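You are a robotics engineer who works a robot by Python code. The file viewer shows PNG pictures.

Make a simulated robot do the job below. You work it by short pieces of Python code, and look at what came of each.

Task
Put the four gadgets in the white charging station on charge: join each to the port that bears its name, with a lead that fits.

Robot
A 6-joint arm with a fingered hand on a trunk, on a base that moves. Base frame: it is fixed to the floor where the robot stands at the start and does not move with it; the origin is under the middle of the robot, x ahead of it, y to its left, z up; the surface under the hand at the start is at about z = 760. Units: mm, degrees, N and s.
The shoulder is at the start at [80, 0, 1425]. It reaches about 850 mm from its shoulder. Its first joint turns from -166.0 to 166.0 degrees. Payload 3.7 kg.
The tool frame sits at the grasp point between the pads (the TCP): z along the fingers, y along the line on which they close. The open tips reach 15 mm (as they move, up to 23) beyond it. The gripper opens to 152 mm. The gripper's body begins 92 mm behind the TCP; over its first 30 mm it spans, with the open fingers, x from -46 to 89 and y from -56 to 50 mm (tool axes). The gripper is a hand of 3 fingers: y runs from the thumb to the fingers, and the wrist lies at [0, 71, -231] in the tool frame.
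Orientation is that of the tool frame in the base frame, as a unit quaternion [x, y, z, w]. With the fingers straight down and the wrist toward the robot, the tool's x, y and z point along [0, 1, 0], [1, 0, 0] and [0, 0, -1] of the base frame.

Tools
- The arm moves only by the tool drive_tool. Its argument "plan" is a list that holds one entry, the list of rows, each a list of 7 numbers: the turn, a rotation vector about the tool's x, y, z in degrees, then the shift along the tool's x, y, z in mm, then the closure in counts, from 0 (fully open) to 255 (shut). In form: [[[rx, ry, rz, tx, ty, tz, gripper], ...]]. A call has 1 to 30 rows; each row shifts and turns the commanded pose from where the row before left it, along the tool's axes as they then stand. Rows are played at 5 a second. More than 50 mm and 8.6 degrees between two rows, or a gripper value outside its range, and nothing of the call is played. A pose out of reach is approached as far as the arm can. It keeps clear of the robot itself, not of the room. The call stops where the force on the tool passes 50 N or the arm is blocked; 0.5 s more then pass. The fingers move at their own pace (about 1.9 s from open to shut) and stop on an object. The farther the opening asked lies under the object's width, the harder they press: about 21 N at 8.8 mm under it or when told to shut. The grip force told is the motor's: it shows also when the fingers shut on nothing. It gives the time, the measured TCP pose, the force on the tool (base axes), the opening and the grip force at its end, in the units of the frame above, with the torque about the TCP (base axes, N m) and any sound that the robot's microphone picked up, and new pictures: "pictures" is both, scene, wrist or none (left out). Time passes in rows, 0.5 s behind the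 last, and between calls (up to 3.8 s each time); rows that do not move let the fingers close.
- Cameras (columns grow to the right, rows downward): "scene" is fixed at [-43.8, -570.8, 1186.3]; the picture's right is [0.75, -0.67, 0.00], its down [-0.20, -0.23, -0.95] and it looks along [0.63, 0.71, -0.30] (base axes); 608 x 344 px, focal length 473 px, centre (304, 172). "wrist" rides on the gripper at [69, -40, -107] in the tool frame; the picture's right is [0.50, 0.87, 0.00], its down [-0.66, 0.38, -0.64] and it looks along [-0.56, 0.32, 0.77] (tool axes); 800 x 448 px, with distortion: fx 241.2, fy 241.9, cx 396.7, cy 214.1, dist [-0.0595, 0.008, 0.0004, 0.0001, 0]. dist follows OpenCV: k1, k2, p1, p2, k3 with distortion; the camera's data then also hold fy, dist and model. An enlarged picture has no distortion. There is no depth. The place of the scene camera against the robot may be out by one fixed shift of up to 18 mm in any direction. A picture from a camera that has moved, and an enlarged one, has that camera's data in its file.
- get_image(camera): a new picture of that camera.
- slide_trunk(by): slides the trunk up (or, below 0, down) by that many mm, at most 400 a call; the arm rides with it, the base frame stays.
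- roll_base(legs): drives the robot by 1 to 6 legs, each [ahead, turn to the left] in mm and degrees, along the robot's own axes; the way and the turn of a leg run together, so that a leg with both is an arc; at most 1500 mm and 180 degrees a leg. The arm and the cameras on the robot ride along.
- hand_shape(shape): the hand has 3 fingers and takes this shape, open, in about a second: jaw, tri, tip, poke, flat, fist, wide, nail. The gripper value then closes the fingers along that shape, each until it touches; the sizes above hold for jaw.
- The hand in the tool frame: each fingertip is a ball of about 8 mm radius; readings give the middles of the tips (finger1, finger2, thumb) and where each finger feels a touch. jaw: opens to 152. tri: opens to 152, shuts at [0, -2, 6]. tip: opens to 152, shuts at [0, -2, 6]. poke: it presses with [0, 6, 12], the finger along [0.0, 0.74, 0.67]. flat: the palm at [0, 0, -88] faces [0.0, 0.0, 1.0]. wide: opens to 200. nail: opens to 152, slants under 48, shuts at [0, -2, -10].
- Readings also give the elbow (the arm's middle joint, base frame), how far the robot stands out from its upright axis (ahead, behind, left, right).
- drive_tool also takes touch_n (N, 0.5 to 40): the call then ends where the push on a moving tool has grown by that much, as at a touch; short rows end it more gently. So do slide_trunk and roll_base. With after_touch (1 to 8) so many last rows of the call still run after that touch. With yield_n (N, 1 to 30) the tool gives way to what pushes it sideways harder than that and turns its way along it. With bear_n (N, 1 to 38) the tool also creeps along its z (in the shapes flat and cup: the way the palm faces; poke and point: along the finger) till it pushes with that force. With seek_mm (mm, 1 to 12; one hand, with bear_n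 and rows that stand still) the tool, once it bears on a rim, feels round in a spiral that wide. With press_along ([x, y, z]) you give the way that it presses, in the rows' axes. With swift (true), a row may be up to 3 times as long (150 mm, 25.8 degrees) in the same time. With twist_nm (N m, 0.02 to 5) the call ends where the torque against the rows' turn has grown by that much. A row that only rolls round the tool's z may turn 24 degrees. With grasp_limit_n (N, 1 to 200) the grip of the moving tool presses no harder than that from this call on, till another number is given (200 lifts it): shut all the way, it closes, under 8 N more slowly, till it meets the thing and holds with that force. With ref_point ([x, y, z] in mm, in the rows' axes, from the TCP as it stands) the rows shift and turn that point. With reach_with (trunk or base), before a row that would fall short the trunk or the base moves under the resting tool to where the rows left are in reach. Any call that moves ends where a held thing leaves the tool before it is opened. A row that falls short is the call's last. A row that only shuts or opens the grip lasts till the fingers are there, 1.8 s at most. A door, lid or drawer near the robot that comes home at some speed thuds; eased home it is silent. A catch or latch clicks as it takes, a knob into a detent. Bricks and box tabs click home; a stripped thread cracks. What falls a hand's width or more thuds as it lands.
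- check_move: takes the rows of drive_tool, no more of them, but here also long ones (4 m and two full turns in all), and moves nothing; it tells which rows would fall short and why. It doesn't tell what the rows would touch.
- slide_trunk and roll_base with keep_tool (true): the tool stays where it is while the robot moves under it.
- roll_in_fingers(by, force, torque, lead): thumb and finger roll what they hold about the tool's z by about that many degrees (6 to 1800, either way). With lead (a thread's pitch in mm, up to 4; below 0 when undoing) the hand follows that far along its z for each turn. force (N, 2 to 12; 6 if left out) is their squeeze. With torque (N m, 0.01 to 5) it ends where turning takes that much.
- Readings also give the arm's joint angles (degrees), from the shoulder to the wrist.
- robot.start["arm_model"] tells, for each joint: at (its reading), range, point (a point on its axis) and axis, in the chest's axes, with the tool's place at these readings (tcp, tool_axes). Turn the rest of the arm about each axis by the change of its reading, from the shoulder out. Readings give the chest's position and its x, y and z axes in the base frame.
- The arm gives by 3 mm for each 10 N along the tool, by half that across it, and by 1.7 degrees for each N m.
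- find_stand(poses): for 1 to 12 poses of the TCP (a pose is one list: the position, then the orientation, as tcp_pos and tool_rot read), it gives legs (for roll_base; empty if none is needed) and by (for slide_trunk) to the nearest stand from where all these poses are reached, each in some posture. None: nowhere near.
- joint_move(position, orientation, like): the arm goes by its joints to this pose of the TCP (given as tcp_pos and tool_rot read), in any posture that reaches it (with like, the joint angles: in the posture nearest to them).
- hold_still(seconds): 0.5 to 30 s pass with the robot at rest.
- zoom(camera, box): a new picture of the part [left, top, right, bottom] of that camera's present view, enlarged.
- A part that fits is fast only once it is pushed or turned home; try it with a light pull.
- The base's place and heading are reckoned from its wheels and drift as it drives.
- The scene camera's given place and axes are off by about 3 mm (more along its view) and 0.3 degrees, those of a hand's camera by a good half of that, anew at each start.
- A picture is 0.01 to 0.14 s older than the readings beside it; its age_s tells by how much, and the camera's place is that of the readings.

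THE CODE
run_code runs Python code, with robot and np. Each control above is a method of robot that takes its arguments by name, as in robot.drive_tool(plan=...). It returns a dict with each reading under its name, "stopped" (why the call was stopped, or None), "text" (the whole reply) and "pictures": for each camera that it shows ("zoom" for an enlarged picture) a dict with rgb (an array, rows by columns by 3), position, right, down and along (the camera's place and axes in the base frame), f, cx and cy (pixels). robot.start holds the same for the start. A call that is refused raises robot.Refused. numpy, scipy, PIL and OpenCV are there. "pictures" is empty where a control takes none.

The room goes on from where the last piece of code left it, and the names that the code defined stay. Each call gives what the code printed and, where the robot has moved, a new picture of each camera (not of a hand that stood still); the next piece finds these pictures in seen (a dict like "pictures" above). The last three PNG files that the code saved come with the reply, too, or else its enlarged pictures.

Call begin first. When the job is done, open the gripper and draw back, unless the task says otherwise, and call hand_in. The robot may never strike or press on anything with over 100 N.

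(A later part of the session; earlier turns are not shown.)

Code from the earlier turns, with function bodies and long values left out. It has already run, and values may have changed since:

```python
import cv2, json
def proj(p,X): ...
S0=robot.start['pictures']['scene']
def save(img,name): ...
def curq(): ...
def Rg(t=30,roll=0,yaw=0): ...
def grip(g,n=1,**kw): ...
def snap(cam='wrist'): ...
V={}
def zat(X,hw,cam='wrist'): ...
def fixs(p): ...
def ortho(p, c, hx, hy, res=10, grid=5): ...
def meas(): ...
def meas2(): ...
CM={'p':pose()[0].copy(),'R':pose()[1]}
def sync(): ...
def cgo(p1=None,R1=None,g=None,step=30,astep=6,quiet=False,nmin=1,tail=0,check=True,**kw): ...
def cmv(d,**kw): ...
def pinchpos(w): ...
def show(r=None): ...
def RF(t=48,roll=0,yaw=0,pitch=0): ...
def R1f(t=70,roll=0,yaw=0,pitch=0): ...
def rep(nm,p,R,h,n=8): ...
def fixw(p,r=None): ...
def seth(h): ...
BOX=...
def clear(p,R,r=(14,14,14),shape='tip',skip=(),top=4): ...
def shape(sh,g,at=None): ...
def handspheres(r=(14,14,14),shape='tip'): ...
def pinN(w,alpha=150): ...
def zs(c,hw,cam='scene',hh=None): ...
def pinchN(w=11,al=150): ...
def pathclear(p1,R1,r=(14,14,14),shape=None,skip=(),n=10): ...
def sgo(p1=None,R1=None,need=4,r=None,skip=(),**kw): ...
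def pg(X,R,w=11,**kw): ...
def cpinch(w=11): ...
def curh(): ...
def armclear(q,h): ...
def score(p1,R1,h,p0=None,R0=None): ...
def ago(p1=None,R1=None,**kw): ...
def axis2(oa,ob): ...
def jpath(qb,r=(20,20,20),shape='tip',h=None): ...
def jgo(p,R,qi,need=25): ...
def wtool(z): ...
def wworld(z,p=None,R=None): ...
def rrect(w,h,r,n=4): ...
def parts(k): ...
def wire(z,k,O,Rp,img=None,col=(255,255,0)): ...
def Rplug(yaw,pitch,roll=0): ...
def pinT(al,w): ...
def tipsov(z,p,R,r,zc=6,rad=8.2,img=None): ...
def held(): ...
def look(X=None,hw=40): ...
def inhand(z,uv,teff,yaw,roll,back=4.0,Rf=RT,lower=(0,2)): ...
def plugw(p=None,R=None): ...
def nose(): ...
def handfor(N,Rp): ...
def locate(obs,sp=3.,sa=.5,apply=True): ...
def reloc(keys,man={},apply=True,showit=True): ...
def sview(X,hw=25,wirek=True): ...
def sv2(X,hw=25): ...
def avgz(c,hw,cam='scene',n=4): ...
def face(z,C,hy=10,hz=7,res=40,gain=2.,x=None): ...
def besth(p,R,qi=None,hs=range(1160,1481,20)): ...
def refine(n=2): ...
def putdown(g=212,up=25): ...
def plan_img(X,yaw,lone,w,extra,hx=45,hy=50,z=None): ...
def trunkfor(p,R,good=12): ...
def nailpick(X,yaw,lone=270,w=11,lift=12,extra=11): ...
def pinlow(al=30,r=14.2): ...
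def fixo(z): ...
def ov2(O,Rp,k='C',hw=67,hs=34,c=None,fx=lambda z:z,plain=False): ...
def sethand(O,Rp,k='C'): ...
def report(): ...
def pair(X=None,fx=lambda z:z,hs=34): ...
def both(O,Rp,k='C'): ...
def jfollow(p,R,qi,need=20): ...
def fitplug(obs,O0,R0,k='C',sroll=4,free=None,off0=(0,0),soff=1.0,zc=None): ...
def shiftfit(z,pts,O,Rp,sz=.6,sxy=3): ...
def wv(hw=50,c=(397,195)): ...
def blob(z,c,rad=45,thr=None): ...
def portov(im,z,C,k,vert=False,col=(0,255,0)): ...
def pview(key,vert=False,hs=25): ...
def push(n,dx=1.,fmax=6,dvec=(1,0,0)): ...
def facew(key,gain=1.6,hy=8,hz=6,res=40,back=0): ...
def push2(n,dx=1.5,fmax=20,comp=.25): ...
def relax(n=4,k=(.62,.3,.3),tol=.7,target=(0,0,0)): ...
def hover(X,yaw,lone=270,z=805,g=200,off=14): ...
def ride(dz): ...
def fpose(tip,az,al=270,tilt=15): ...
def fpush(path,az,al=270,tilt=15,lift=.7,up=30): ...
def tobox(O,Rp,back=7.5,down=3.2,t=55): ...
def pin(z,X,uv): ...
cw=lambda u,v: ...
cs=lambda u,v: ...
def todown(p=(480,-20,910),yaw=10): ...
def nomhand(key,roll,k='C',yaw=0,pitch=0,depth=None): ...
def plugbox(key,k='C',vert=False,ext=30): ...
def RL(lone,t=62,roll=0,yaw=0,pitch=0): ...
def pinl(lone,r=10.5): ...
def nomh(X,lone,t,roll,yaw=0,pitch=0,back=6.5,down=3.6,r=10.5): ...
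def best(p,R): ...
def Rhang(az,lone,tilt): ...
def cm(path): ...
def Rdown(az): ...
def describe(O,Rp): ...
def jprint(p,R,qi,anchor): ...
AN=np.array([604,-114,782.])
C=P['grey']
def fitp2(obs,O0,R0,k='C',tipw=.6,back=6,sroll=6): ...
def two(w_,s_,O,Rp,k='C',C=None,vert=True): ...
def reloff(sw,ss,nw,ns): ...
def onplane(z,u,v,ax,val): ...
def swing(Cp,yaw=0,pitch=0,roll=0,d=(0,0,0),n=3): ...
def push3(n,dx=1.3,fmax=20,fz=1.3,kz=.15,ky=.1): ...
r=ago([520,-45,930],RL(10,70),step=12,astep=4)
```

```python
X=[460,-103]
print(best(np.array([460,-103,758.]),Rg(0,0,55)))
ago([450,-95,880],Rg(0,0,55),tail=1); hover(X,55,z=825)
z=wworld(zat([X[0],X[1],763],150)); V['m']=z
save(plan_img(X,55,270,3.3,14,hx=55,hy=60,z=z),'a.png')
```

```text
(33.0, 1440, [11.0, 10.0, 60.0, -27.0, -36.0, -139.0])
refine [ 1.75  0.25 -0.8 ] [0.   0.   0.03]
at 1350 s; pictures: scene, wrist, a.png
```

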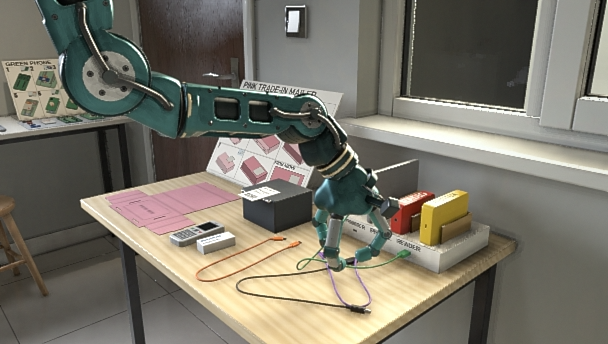

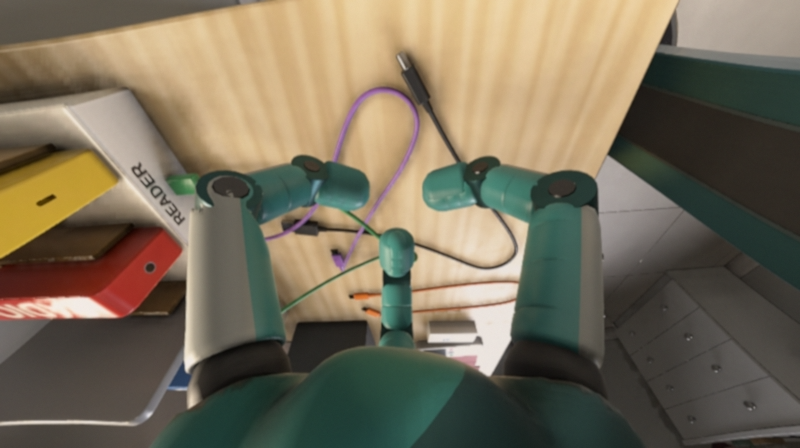

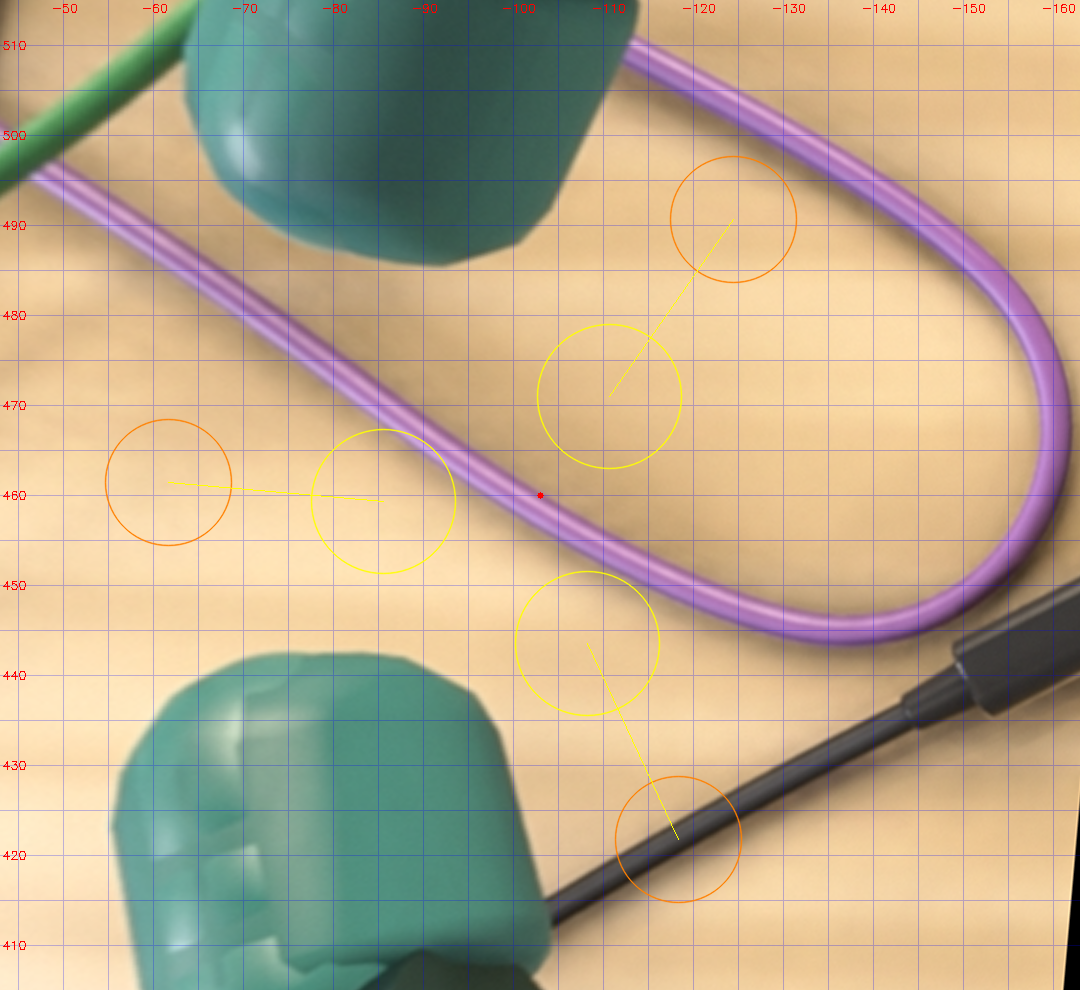

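```python
ok=nailpick([462.7,-97],57,270,3.3,lift=16,extra=17)
save(zs(proj(fixs(S0),np.array([480,-80,770.])),60)['rgb'],'a.png')
```

```text
z [460.3, -96.1, 758.9] F [-0.1, -0.3, 1.2] w 20.6 gf 0.0 tips [[16.6, 9.0, -10.6], [-15.8, 9.5, -9.1], [0.0, -18.8, -9.4]] touch [None, None, [0.0, -17.8, -2.1]] stopped in row 20: the force on the tool changed by as much as was asked; the commanded pose now lies on the row's line, as far along as the tool got
z [460.4, -96.2, 758.9] F [-0.51, -0.03, 2.83] w 20.6 gf 0.0 tips [[16.6, 9.0, -10.6], [-15.8, 9.5, -9.1], [0.0, -18.8, -9.4]] touch [[16.0, 8.9, -1.2], None, [0.2, -17.9, -1.8]] 
z [459.2, -97.0, 759.2] F [-0.65, -0.12, 3.92] w 0.0 gf 1.5 tips [[8.0, 4.9, -9.1], [-7.6, 5.1, -8.7], [0.0, -8.2, -9.3]] touch [[8.7, 5.1, -0.9], [-8.2, 5.0, -0.7], [-0.4, -6.2, -1.3]] 
z [459.7, -97.2, 773.1] F [0.08, 0.31, 0.22] w 0.0 gf 5.4 tips [[8.0, 4.9, -9.1], [-8.0, 4.1, -8.7], [0.0, -8.2, -9.3]] touch None
at 1359 s; pictures: scene, wrist, pick.png, a.png
```

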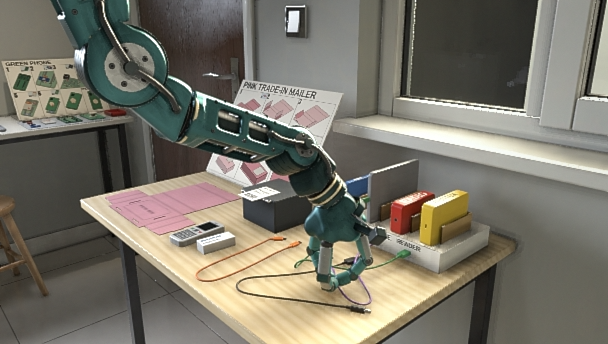

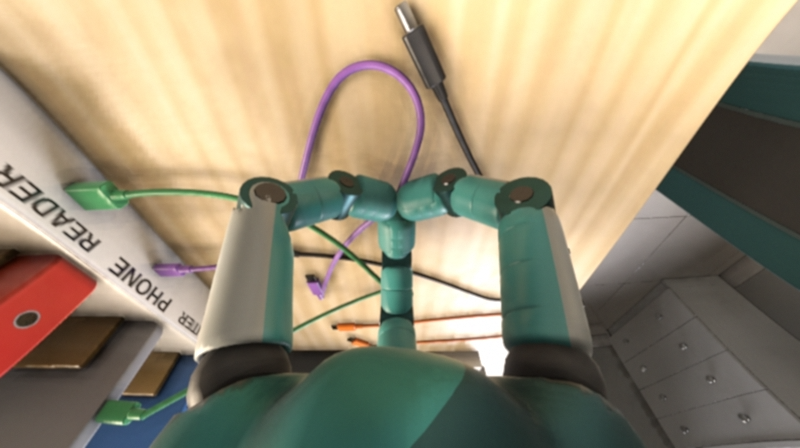

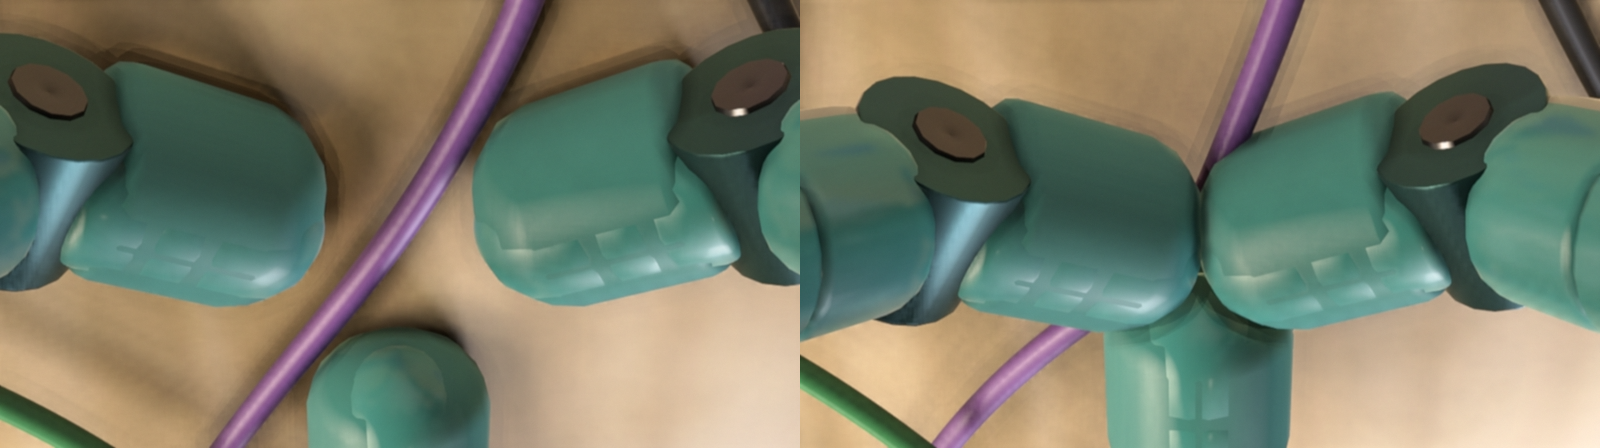

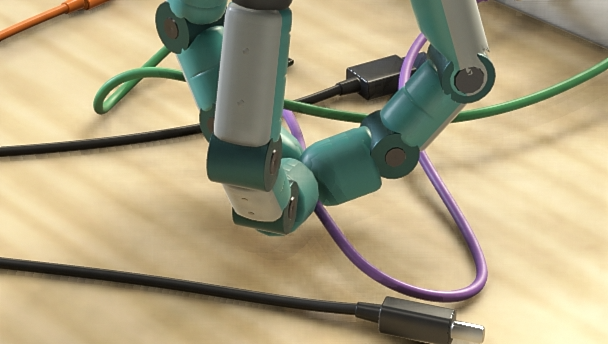

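```python
cmv([-8,0,20],step=8,quiet=True); ago([430,-90,850],Rg(0,0,58),step=15)
ago([470,50,850],Rg(0,0,60),step=20,need=2); ago([478,50,769],Rg(0,0,60),step=12,need=2,tail=1,touch_n=2); show()
r=sgo([482,-15,769],step=5,touch_n=1.5,tail=1); print(r['stopped'])
i1=zs(proj(fixs(S0),np.array([520,-40,795.])),95)['rgb']
r=sgo([482,-65,769],step=5,touch_n=1.5,tail=1); print(r['stopped'])
i2=zs(proj(fixs(S0),np.array([520,-40,795.])),95)['rgb']
save(np.hstack([i1,i2]),'a.png')
```

```text
z [477.8, 52.1, 765.9] F [0.0, -0.4, 0.0] w 0.0 gf 5.2 tips [[8.0, 4.9, -9.1], [-8.0, 4.1, -8.7], [0.0, -8.2, -9.3]] touch None 
None
None
at 1373 s; pictures: scene, wrist, a.png
```

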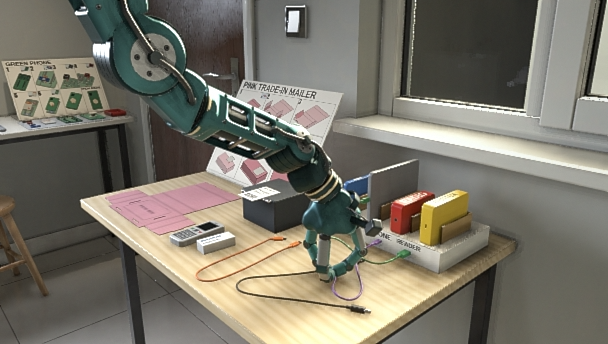

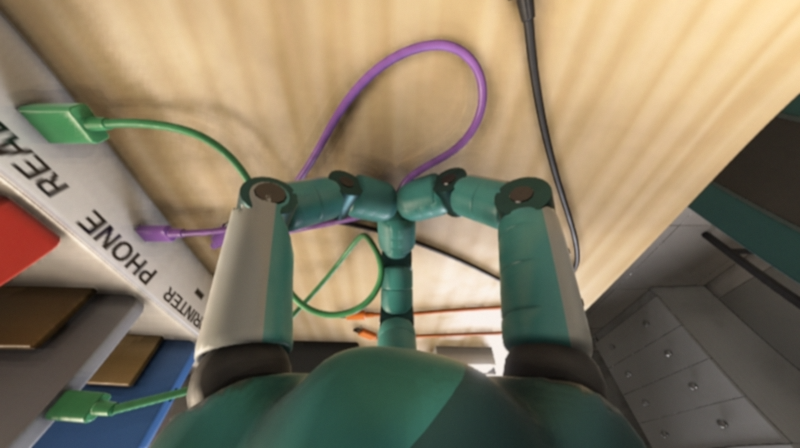

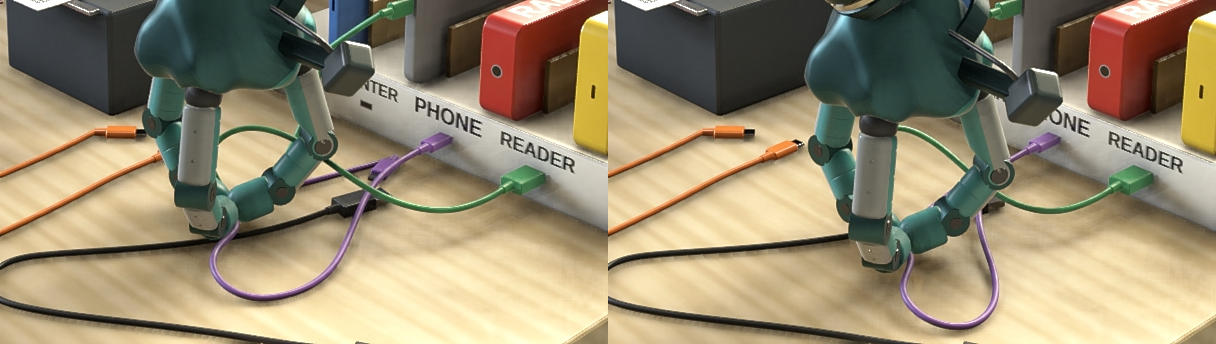

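```python
save(zs([260,240],140,'wrist')['rgb'],'a.png'); save(zs([397,270],130,'wrist')['rgb'],'b.png'); save(cv2.resize(zs(proj(fixs(S0),np.array([550,-40,795.])),60)['rgb'],None,fx=1.5,fy=1.5,interpolation=cv2.INTER_CUBIC),'c.png'); show()
```

```text
z [482.7, -64.0, 767.5] F [-0.6, 0.4, 0.1] w 0.0 gf 5.0 tips [[8.0, 4.9, -9.1], [-8.0, 4.1, -8.7], [0.0, -8.2, -9.3]] touch None
at 1373 s; pictures: a.png, b.png, c.png
```

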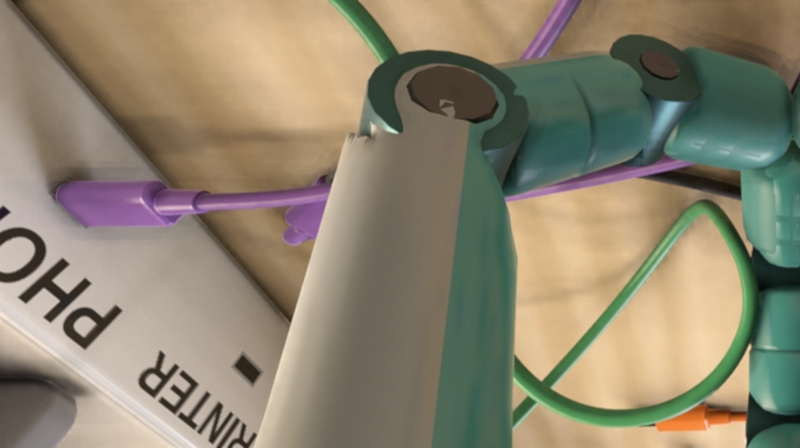

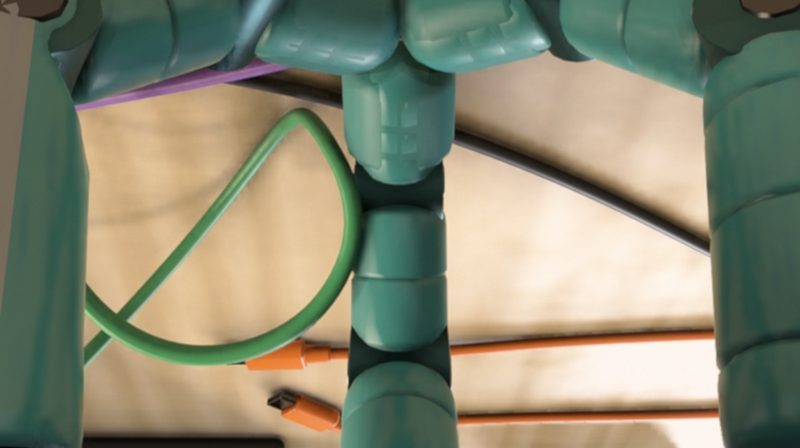

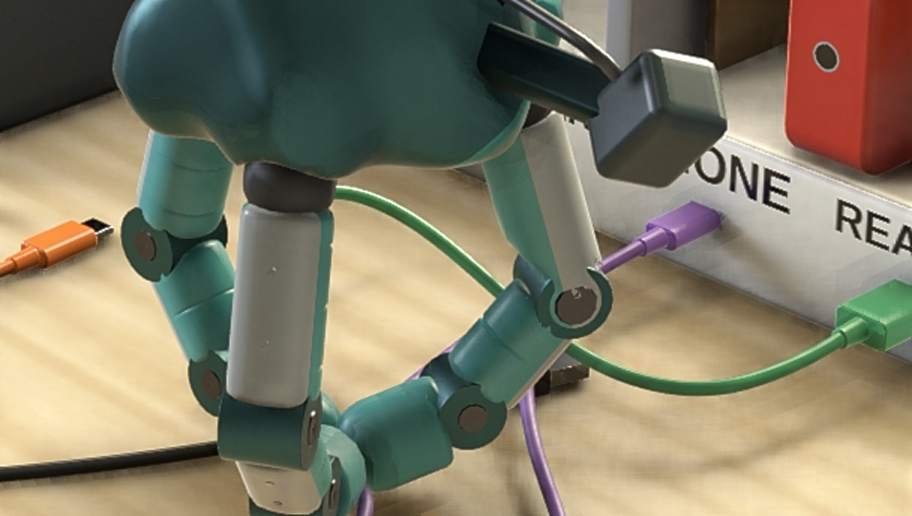

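```python
r=sgo([440,-78,772],step=5,touch_n=1.5,tail=0); print(r['stopped'])
r=ago([390,-92,776],step=5,touch_n=1.5,tail=1); print(r['stopped'],curq())
save(zs(proj(fixs(S0),np.array([500,-60,785.])),110)['rgb'],'a.png')
```

```text
None
None [  13.1   -2.6   72.9  -19.4  -32.9 -150.4]
at 1378 s; pictures: scene, wrist, a.png
```

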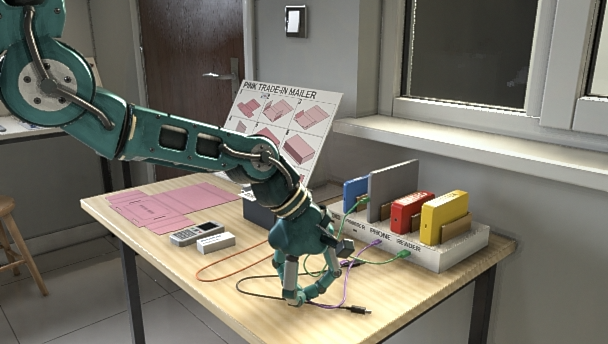

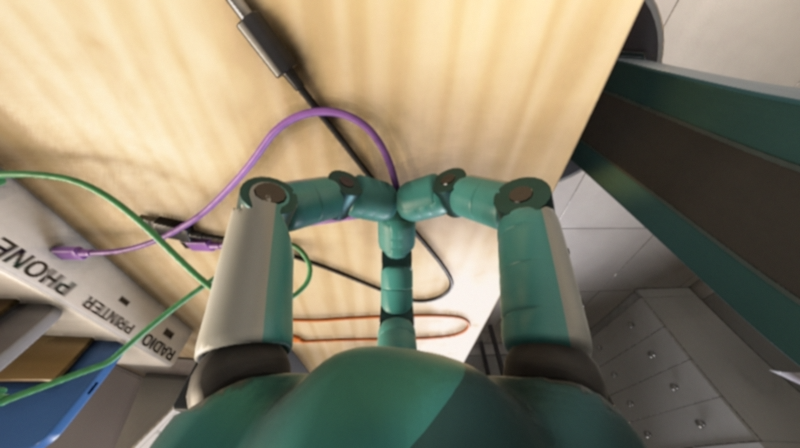

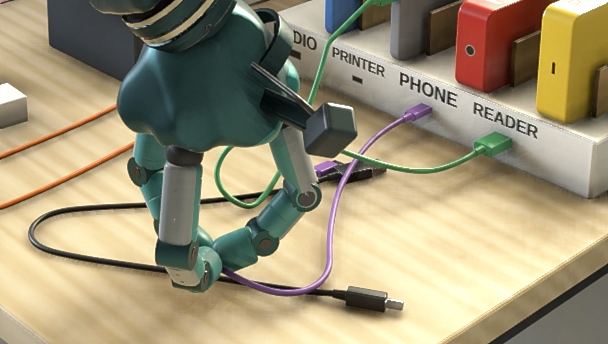

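```python
r=ago([365,-120,780],Rg(0,0,62),step=5,touch_n=1.5,tail=0); print(r['stopped'])
r=ago([368,-150,780],Rg(0,0,62),step=5,touch_n=1.5,tail=1); print(r['stopped'],curq())
save(zs(proj(fixs(S0),np.array([500,-60,785.])),110)['rgb'],'a.png'); save(ortho(wworld(snap('wrist')),[470,-80,762],150,130,res=3,grid=25),'b.png')
```

```text
None
Traceback (most recent call last):
  File "code294", line 2, in <module>
    r=ago([368,-150,780],Rg(0,0,62),step=5,touch_n=1.5,tail=1); print(r['stopped'],curq())
  File "code90", line 23, in ago
    if b[0]<.3 and s0<.5: raise Exception(f'no trunk height {b} {s0}')
                          ^^^^^^^^^^^^^^^^^^^^^^^^^^^^^^^^^^^^^^^^^^^^
Exception: no trunk height (np.float64(-9.294422886366883), np.int64(1468)) -9.187572834017928
at 1380 s; pictures: scene, wrist
```

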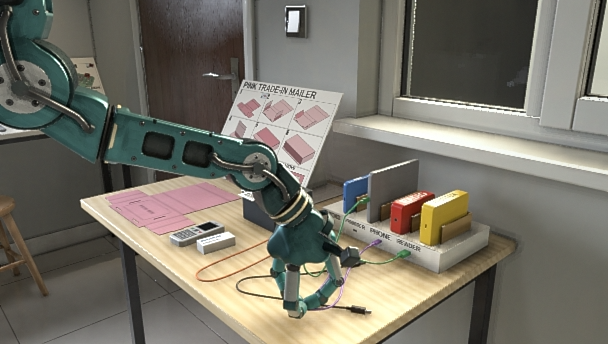

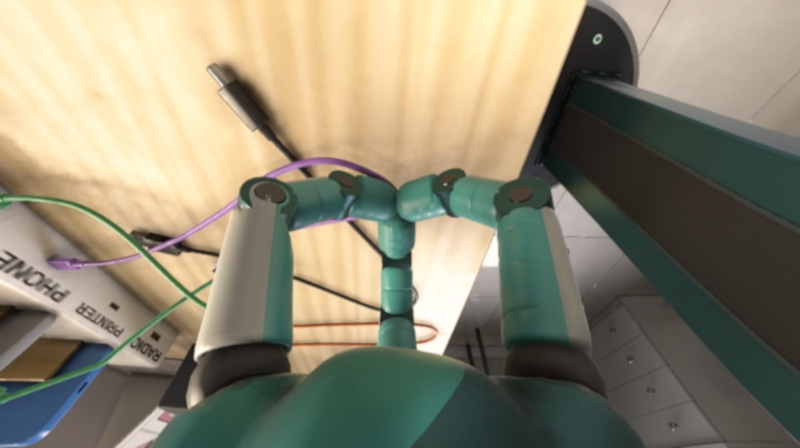

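```python
r=ago([375,-150,778],Rg(0,0,50),step=5,touch_n=1.5,tail=1); print(r['stopped'],curq())
r=cmv([0,0,-14],step=2,quiet=True,touch_n=1.5); grip(205,4,grasp_limit_n=200); cmv([0,0,30],step=8,quiet=True)
ago([440,-60,900],Rg(0,0,15),step=20,tail=1); refine(1)
V['s']=fixs(zs(proj(fixs(S0),np.array([490,-50,785.])),110)); save(cv2.resize(V['s']['rgb'],None,fx=2,fy=2,interpolation=cv2.INTER_CUBIC),'a.png')
ago([470,10,900],Rg(0,0,15),step=20,tail=1); V['w']=wworld(snap('wrist')); save(ortho(V['w'],[480,-60,762],150,150,res=3,grid=25),'b.png')
```

```text
None [  23.8   -1.1   71.8  -17.9  -33.1 -152.4]
refine [ 1.4   0.73 -0.4 ] [ 0.37 -0.18  0.14]
at 1391 s; pictures: scene, wrist, a.png, b.png
```

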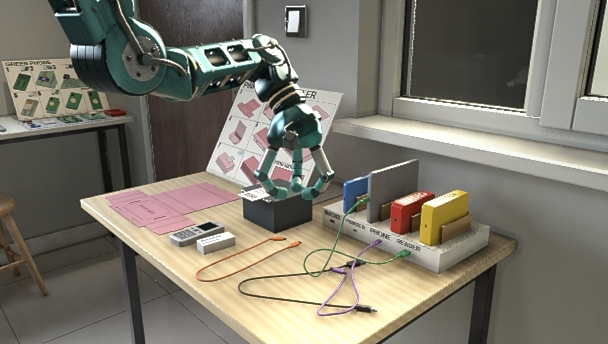

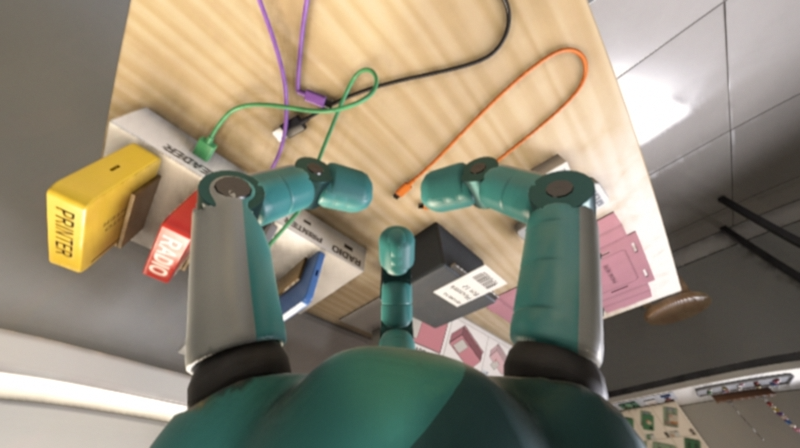

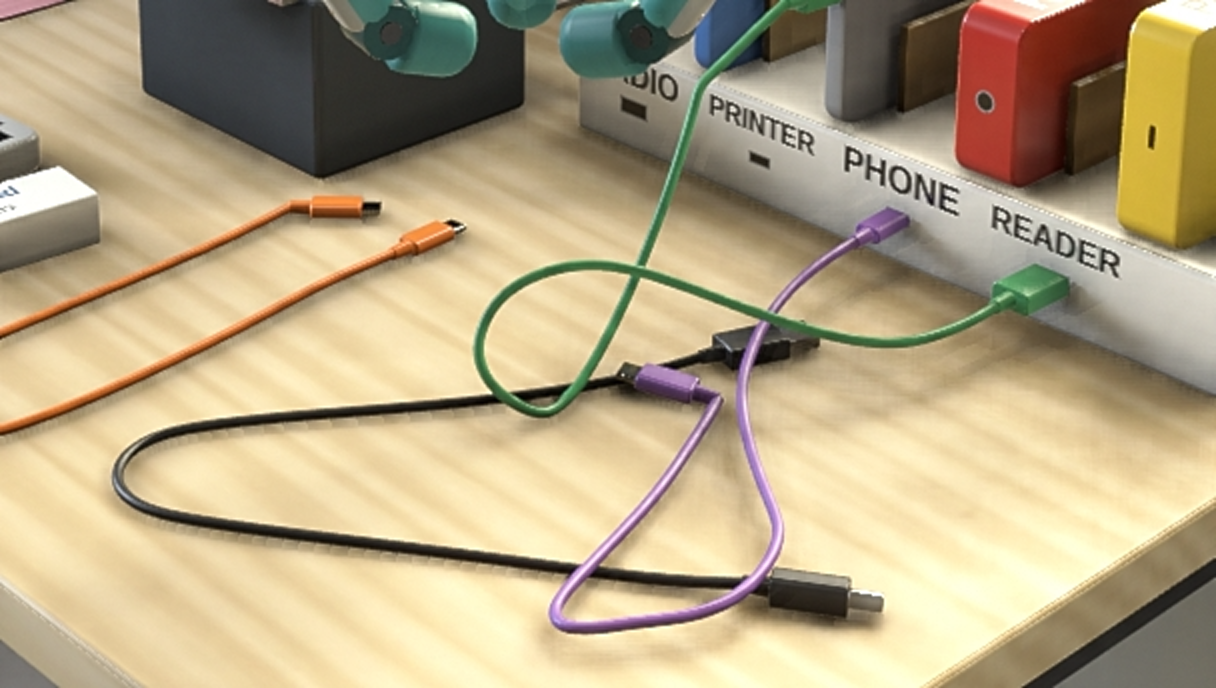

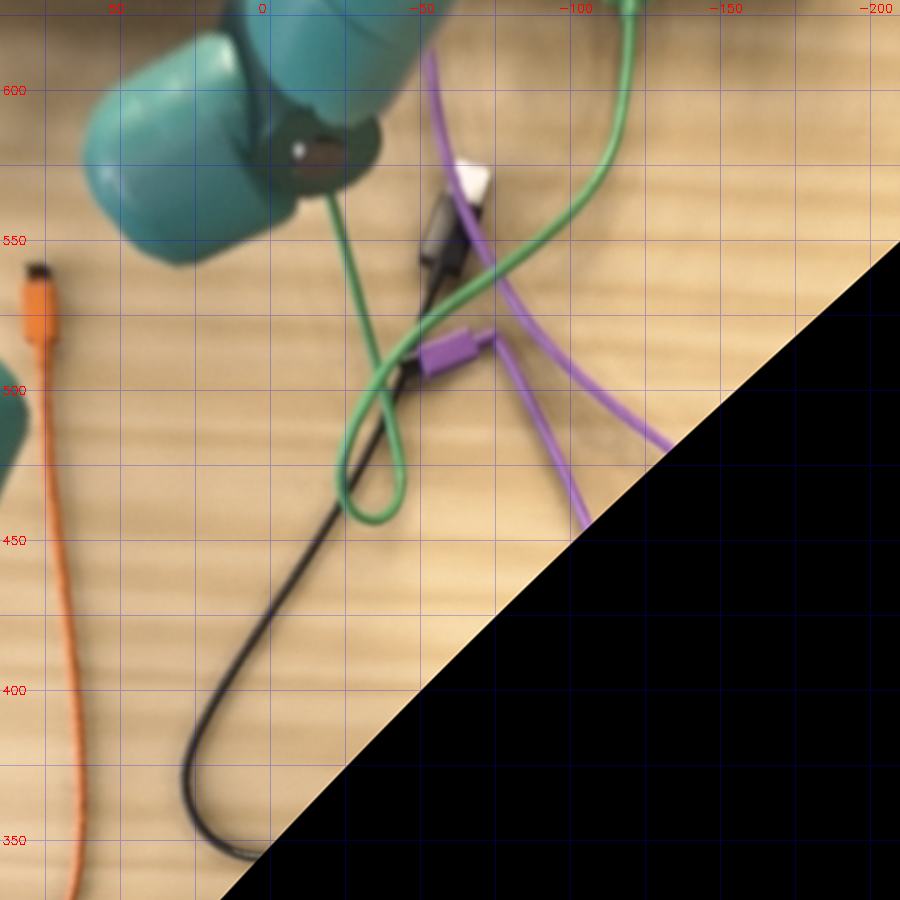

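```python
X=[417,6]
ago([415,15,870],Rg(0,0,25),step=20); hover(X,25,z=825)
z=wworld(zat([X[0],X[1],763],150)); V['m']=z
save(plan_img(X,25,150,3.3,17,hx=55,hy=60,z=z),'a.png')
```

```text
refine [-2.4  -1.9  -2.53] [-0.27  0.14 -0.04]
at 1394 s; pictures: scene, wrist, a.png
```

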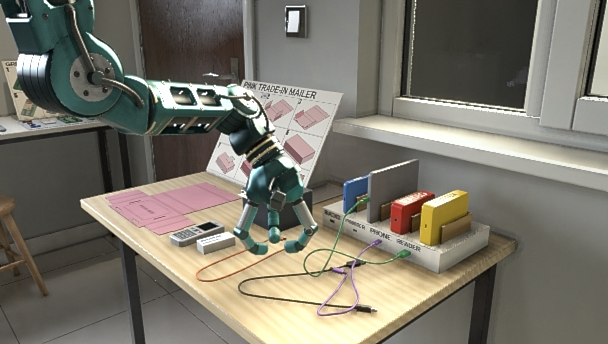

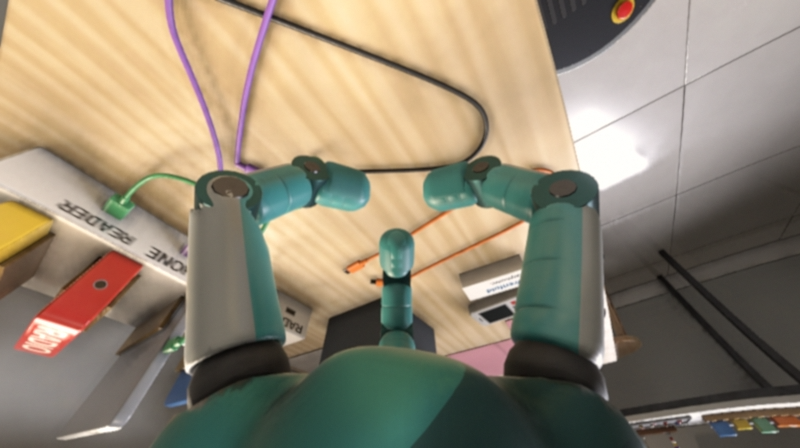

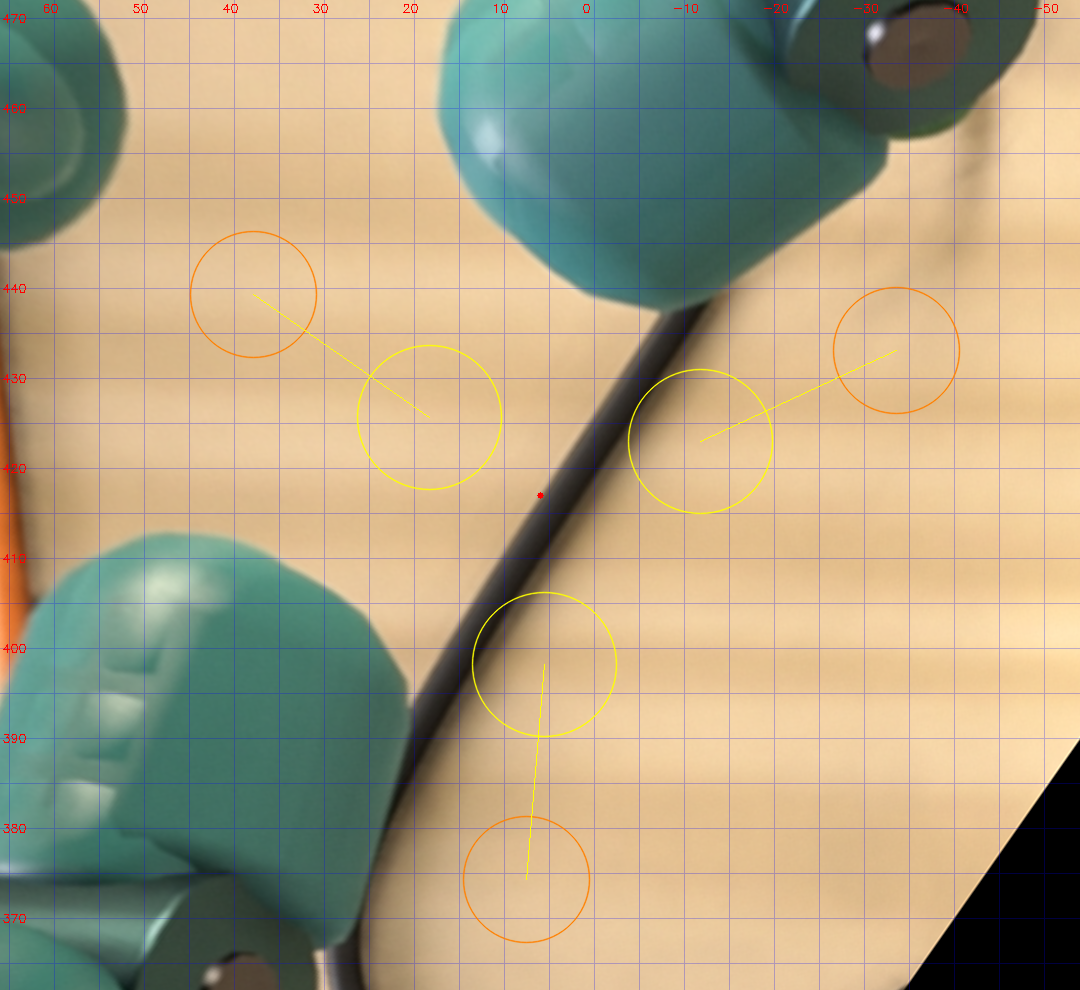

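```python
ok=nailpick([415.6,3.3],25,150,3.3,lift=16,extra=17)
r=ago([385,25,785],step=5,touch_n=1.5,tail=1); print(r['stopped'])
save(zs(proj(fixs(S0),np.array([460,-20,775.])),100)['rgb'],'a.png')
```

```text
z [416.1, 2.3, 758.8] F [0.2, -0.5, 0.5] w 19.4 gf 0.2 tips [[15.5, 8.9, -10.3], [-16.1, 9.0, -10.5], [-0.3, -18.6, -9.7]] touch [[16.0, 8.9, -2.4], None, None] stopped in row 21: the force on the tool changed by as much as was asked; the commanded pose now lies on the row's line, as far along as the tool got
z [415.9, 1.9, 758.6] F [-0.1, 0.53, 1.89] w 20.3 gf 0.0 tips [[15.5, 8.9, -10.3], [-16.1, 9.0, -10.5], [-0.8, -18.0, -10.1]] touch [[15.7, 9.2, -1.4], [-16.0, 9.8, -1.9], [0.4, -18.2, -2.2]] 
z [415.8, 2.8, 759.6] F [-0.45, 0.04, 3.62] w 0.0 gf 0.0 tips [[7.9, 4.8, -8.5], [-8.0, 4.6, -8.3], [-0.3, -9.3, -9.7]] touch [[7.4, 4.3, -0.6], [-8.0, 4.7, -1.4], [1.8, -4.5, -0.9]] 
z [414.5, 2.1, 773.1] F [-0.26, 0.13, -0.13] w 0.0 gf 5.0 tips [[6.9, 4.4, -8.9], [-8.1, 3.9, -8.8], [-0.6, -8.1, -9.3]] touch None 
None
at 1405 s; pictures: scene, wrist, pick.png, a.png
```

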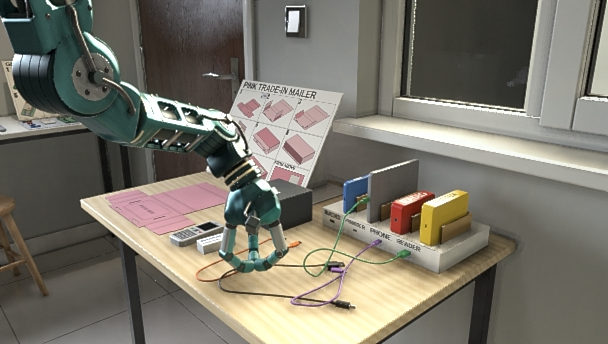

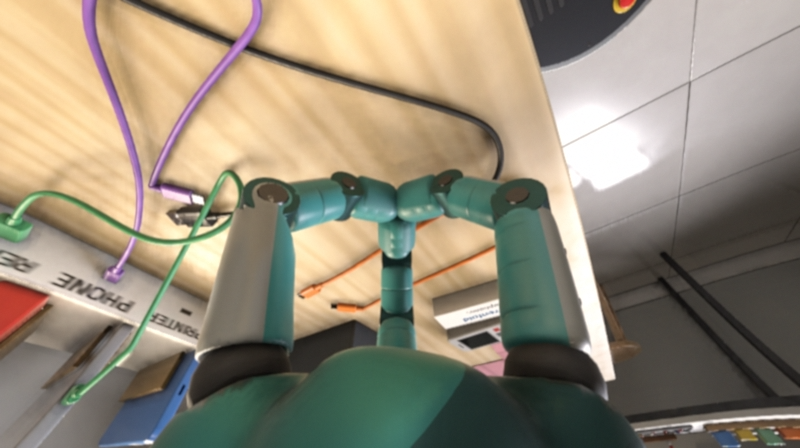

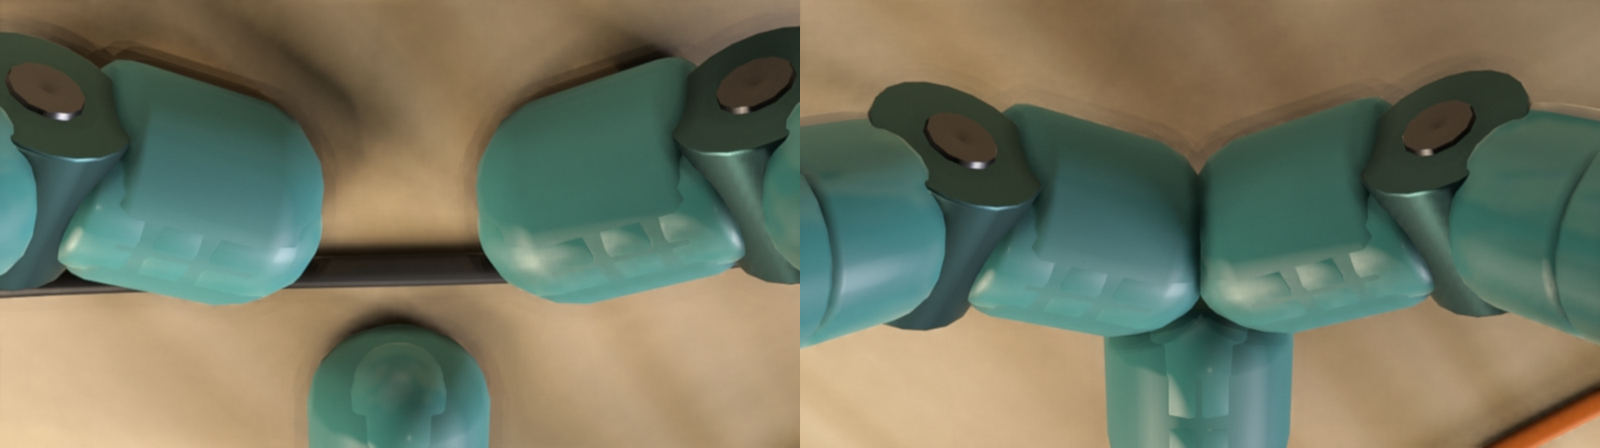

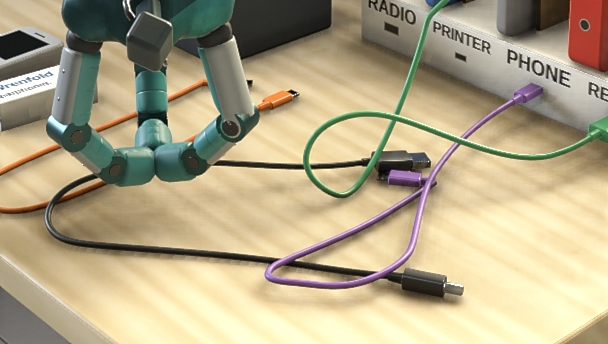

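```python
r=ago([345,28,790],step=5,touch_n=1.5,tail=0); print(r['stopped'])
r=ago([315,25,790],Rg(0,0,33),step=5,touch_n=1.5,tail=1); print(r['stopped'],curq(),curh())
save(cv2.resize(zs(proj(fixs(S0),np.array([420,-20,775.])),110)['rgb'],None,fx=1.6,fy=1.6),'a.png')
```

```text
None
None [-23.1 -10.9  84.4 -42.1 -70.8 -86.7] 1467.4
at 1410 s; pictures: scene, wrist, a.png
```

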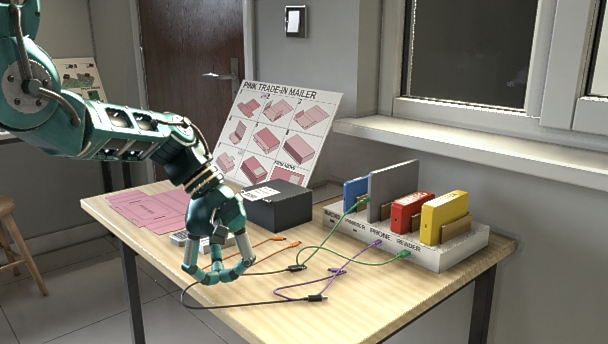

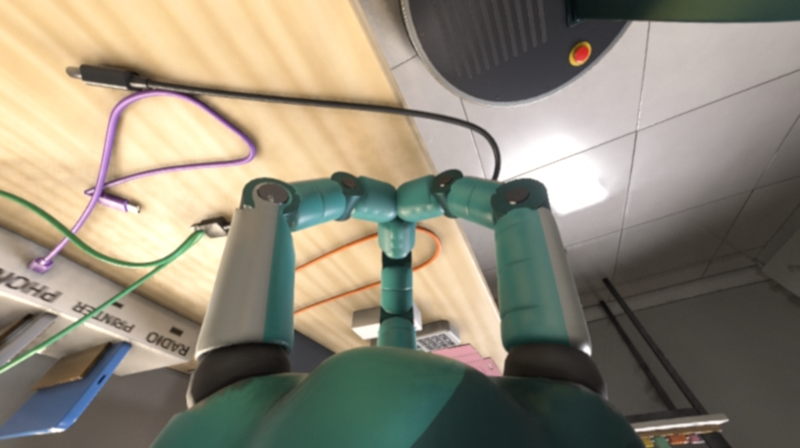

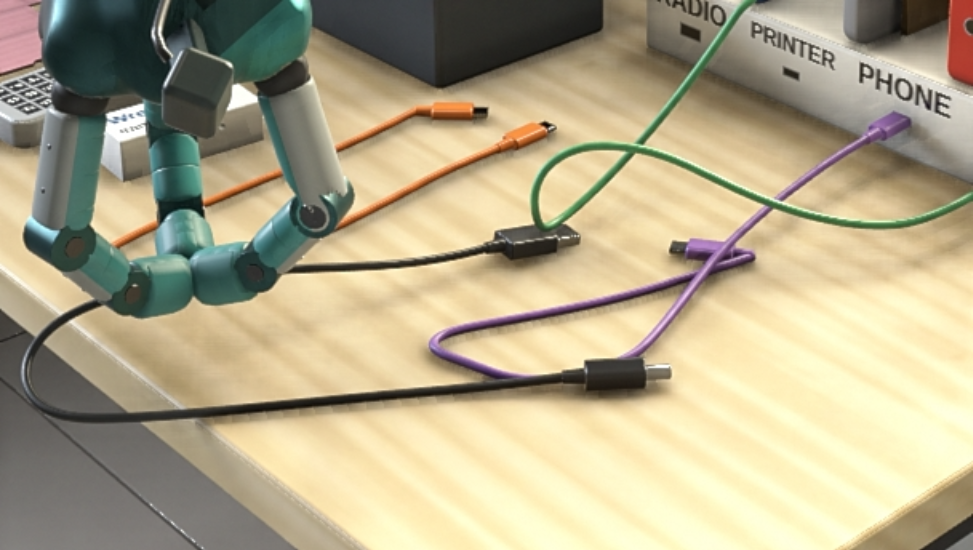

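```python
r=ago([300,35,790],Rg(0,0,40),step=4,astep=3,touch_n=1.5,tail=0); print(r['stopped'])
r=ago([305,45,785],Rg(0,0,48),step=4,astep=3,touch_n=1.5,tail=1); print(r['stopped'],curq(),curh())
save(cv2.resize(zs(proj(fixs(S0),np.array([400,0,775.])),110)['rgb'],None,fx=1.6,fy=1.6),'a.png'); save(ortho(wworld(snap('wrist')),[400,-10,762],170,150,res=2.6,grid=25),'b.png')
```

```text
None
None [-27.8 -12.9  84.7 -42.4 -63.5 -93.5] 1467.4
at 1413 s; pictures: scene, wrist, a.png, b.png
```

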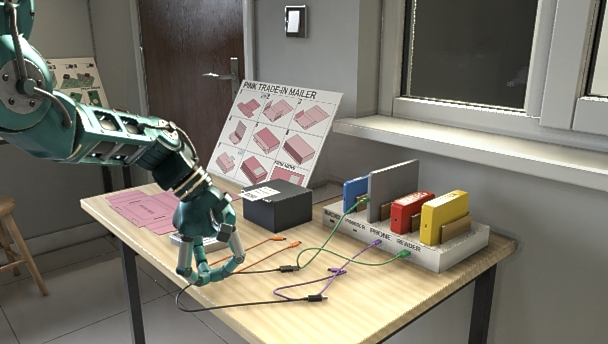

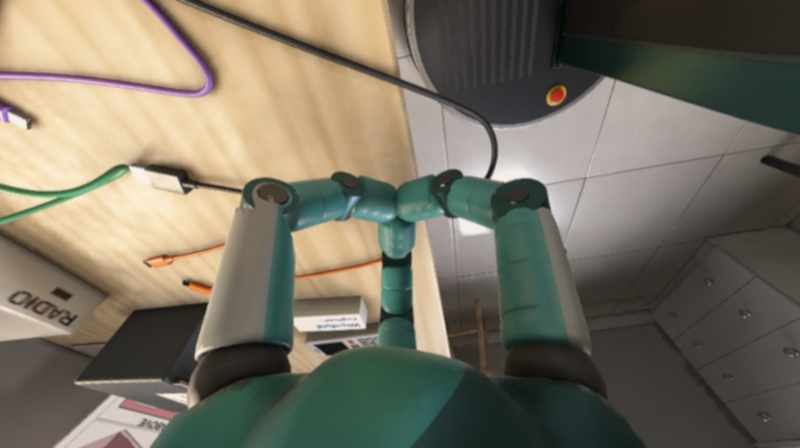

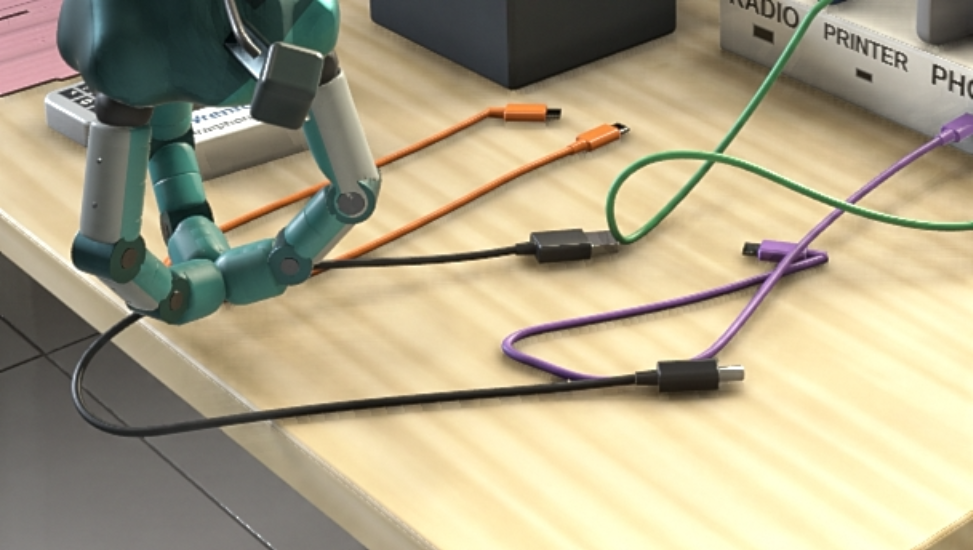

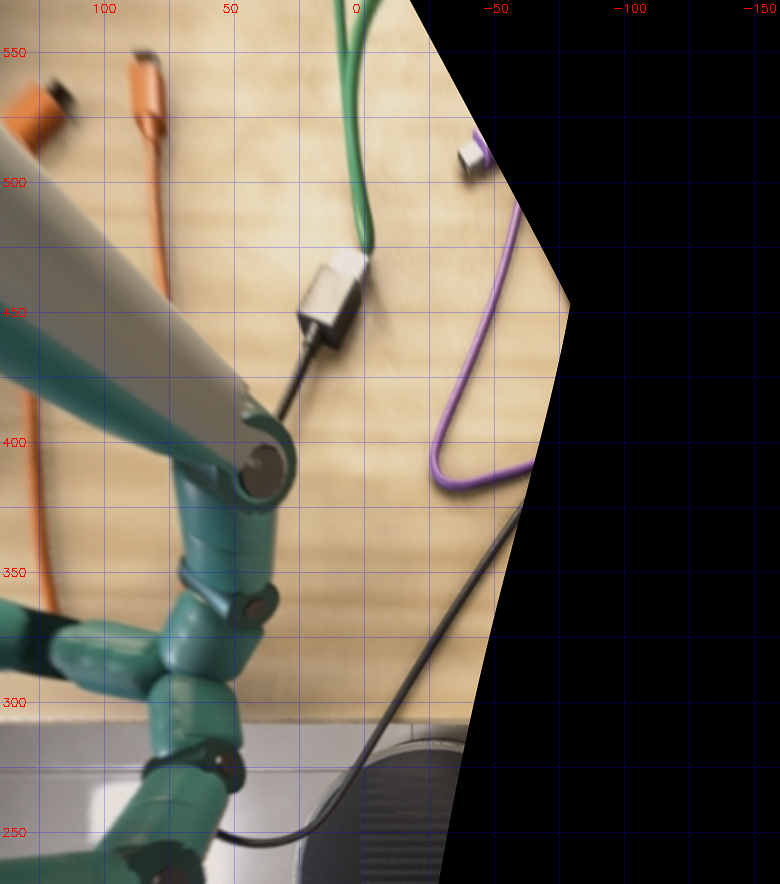

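```python
r=ago([297,30,775],Rg(0,0,48),step=4,astep=3,touch_n=1.5); r=cmv([0,0,-13],step=2,quiet=True,touch_n=1.5); grip(205,4,grasp_limit_n=200); cmv([0,0,30],step=6,quiet=True)
ago([400,20,860],Rg(0,0,30),step=20); ago([440,45,880],Rg(0,0,15),step=20,tail=1); refine(1)
V['s']=fixs(zs(proj(fixs(S0),np.array([490,-20,790.])),90)); save(cv2.resize(V['s']['rgb'],None,fx=2,fy=2,interpolation=cv2.INTER_CUBIC),'a.png')
V['w']=wworld(zs([330,130],200,'wrist')); save(V['w']['rgb'],'b.png')
```

```text
refine [-0.33  1.77  2.13] [ 0.13 -0.37  0.4 ]
at 1424 s; pictures: scene, wrist, a.png, b.png
```

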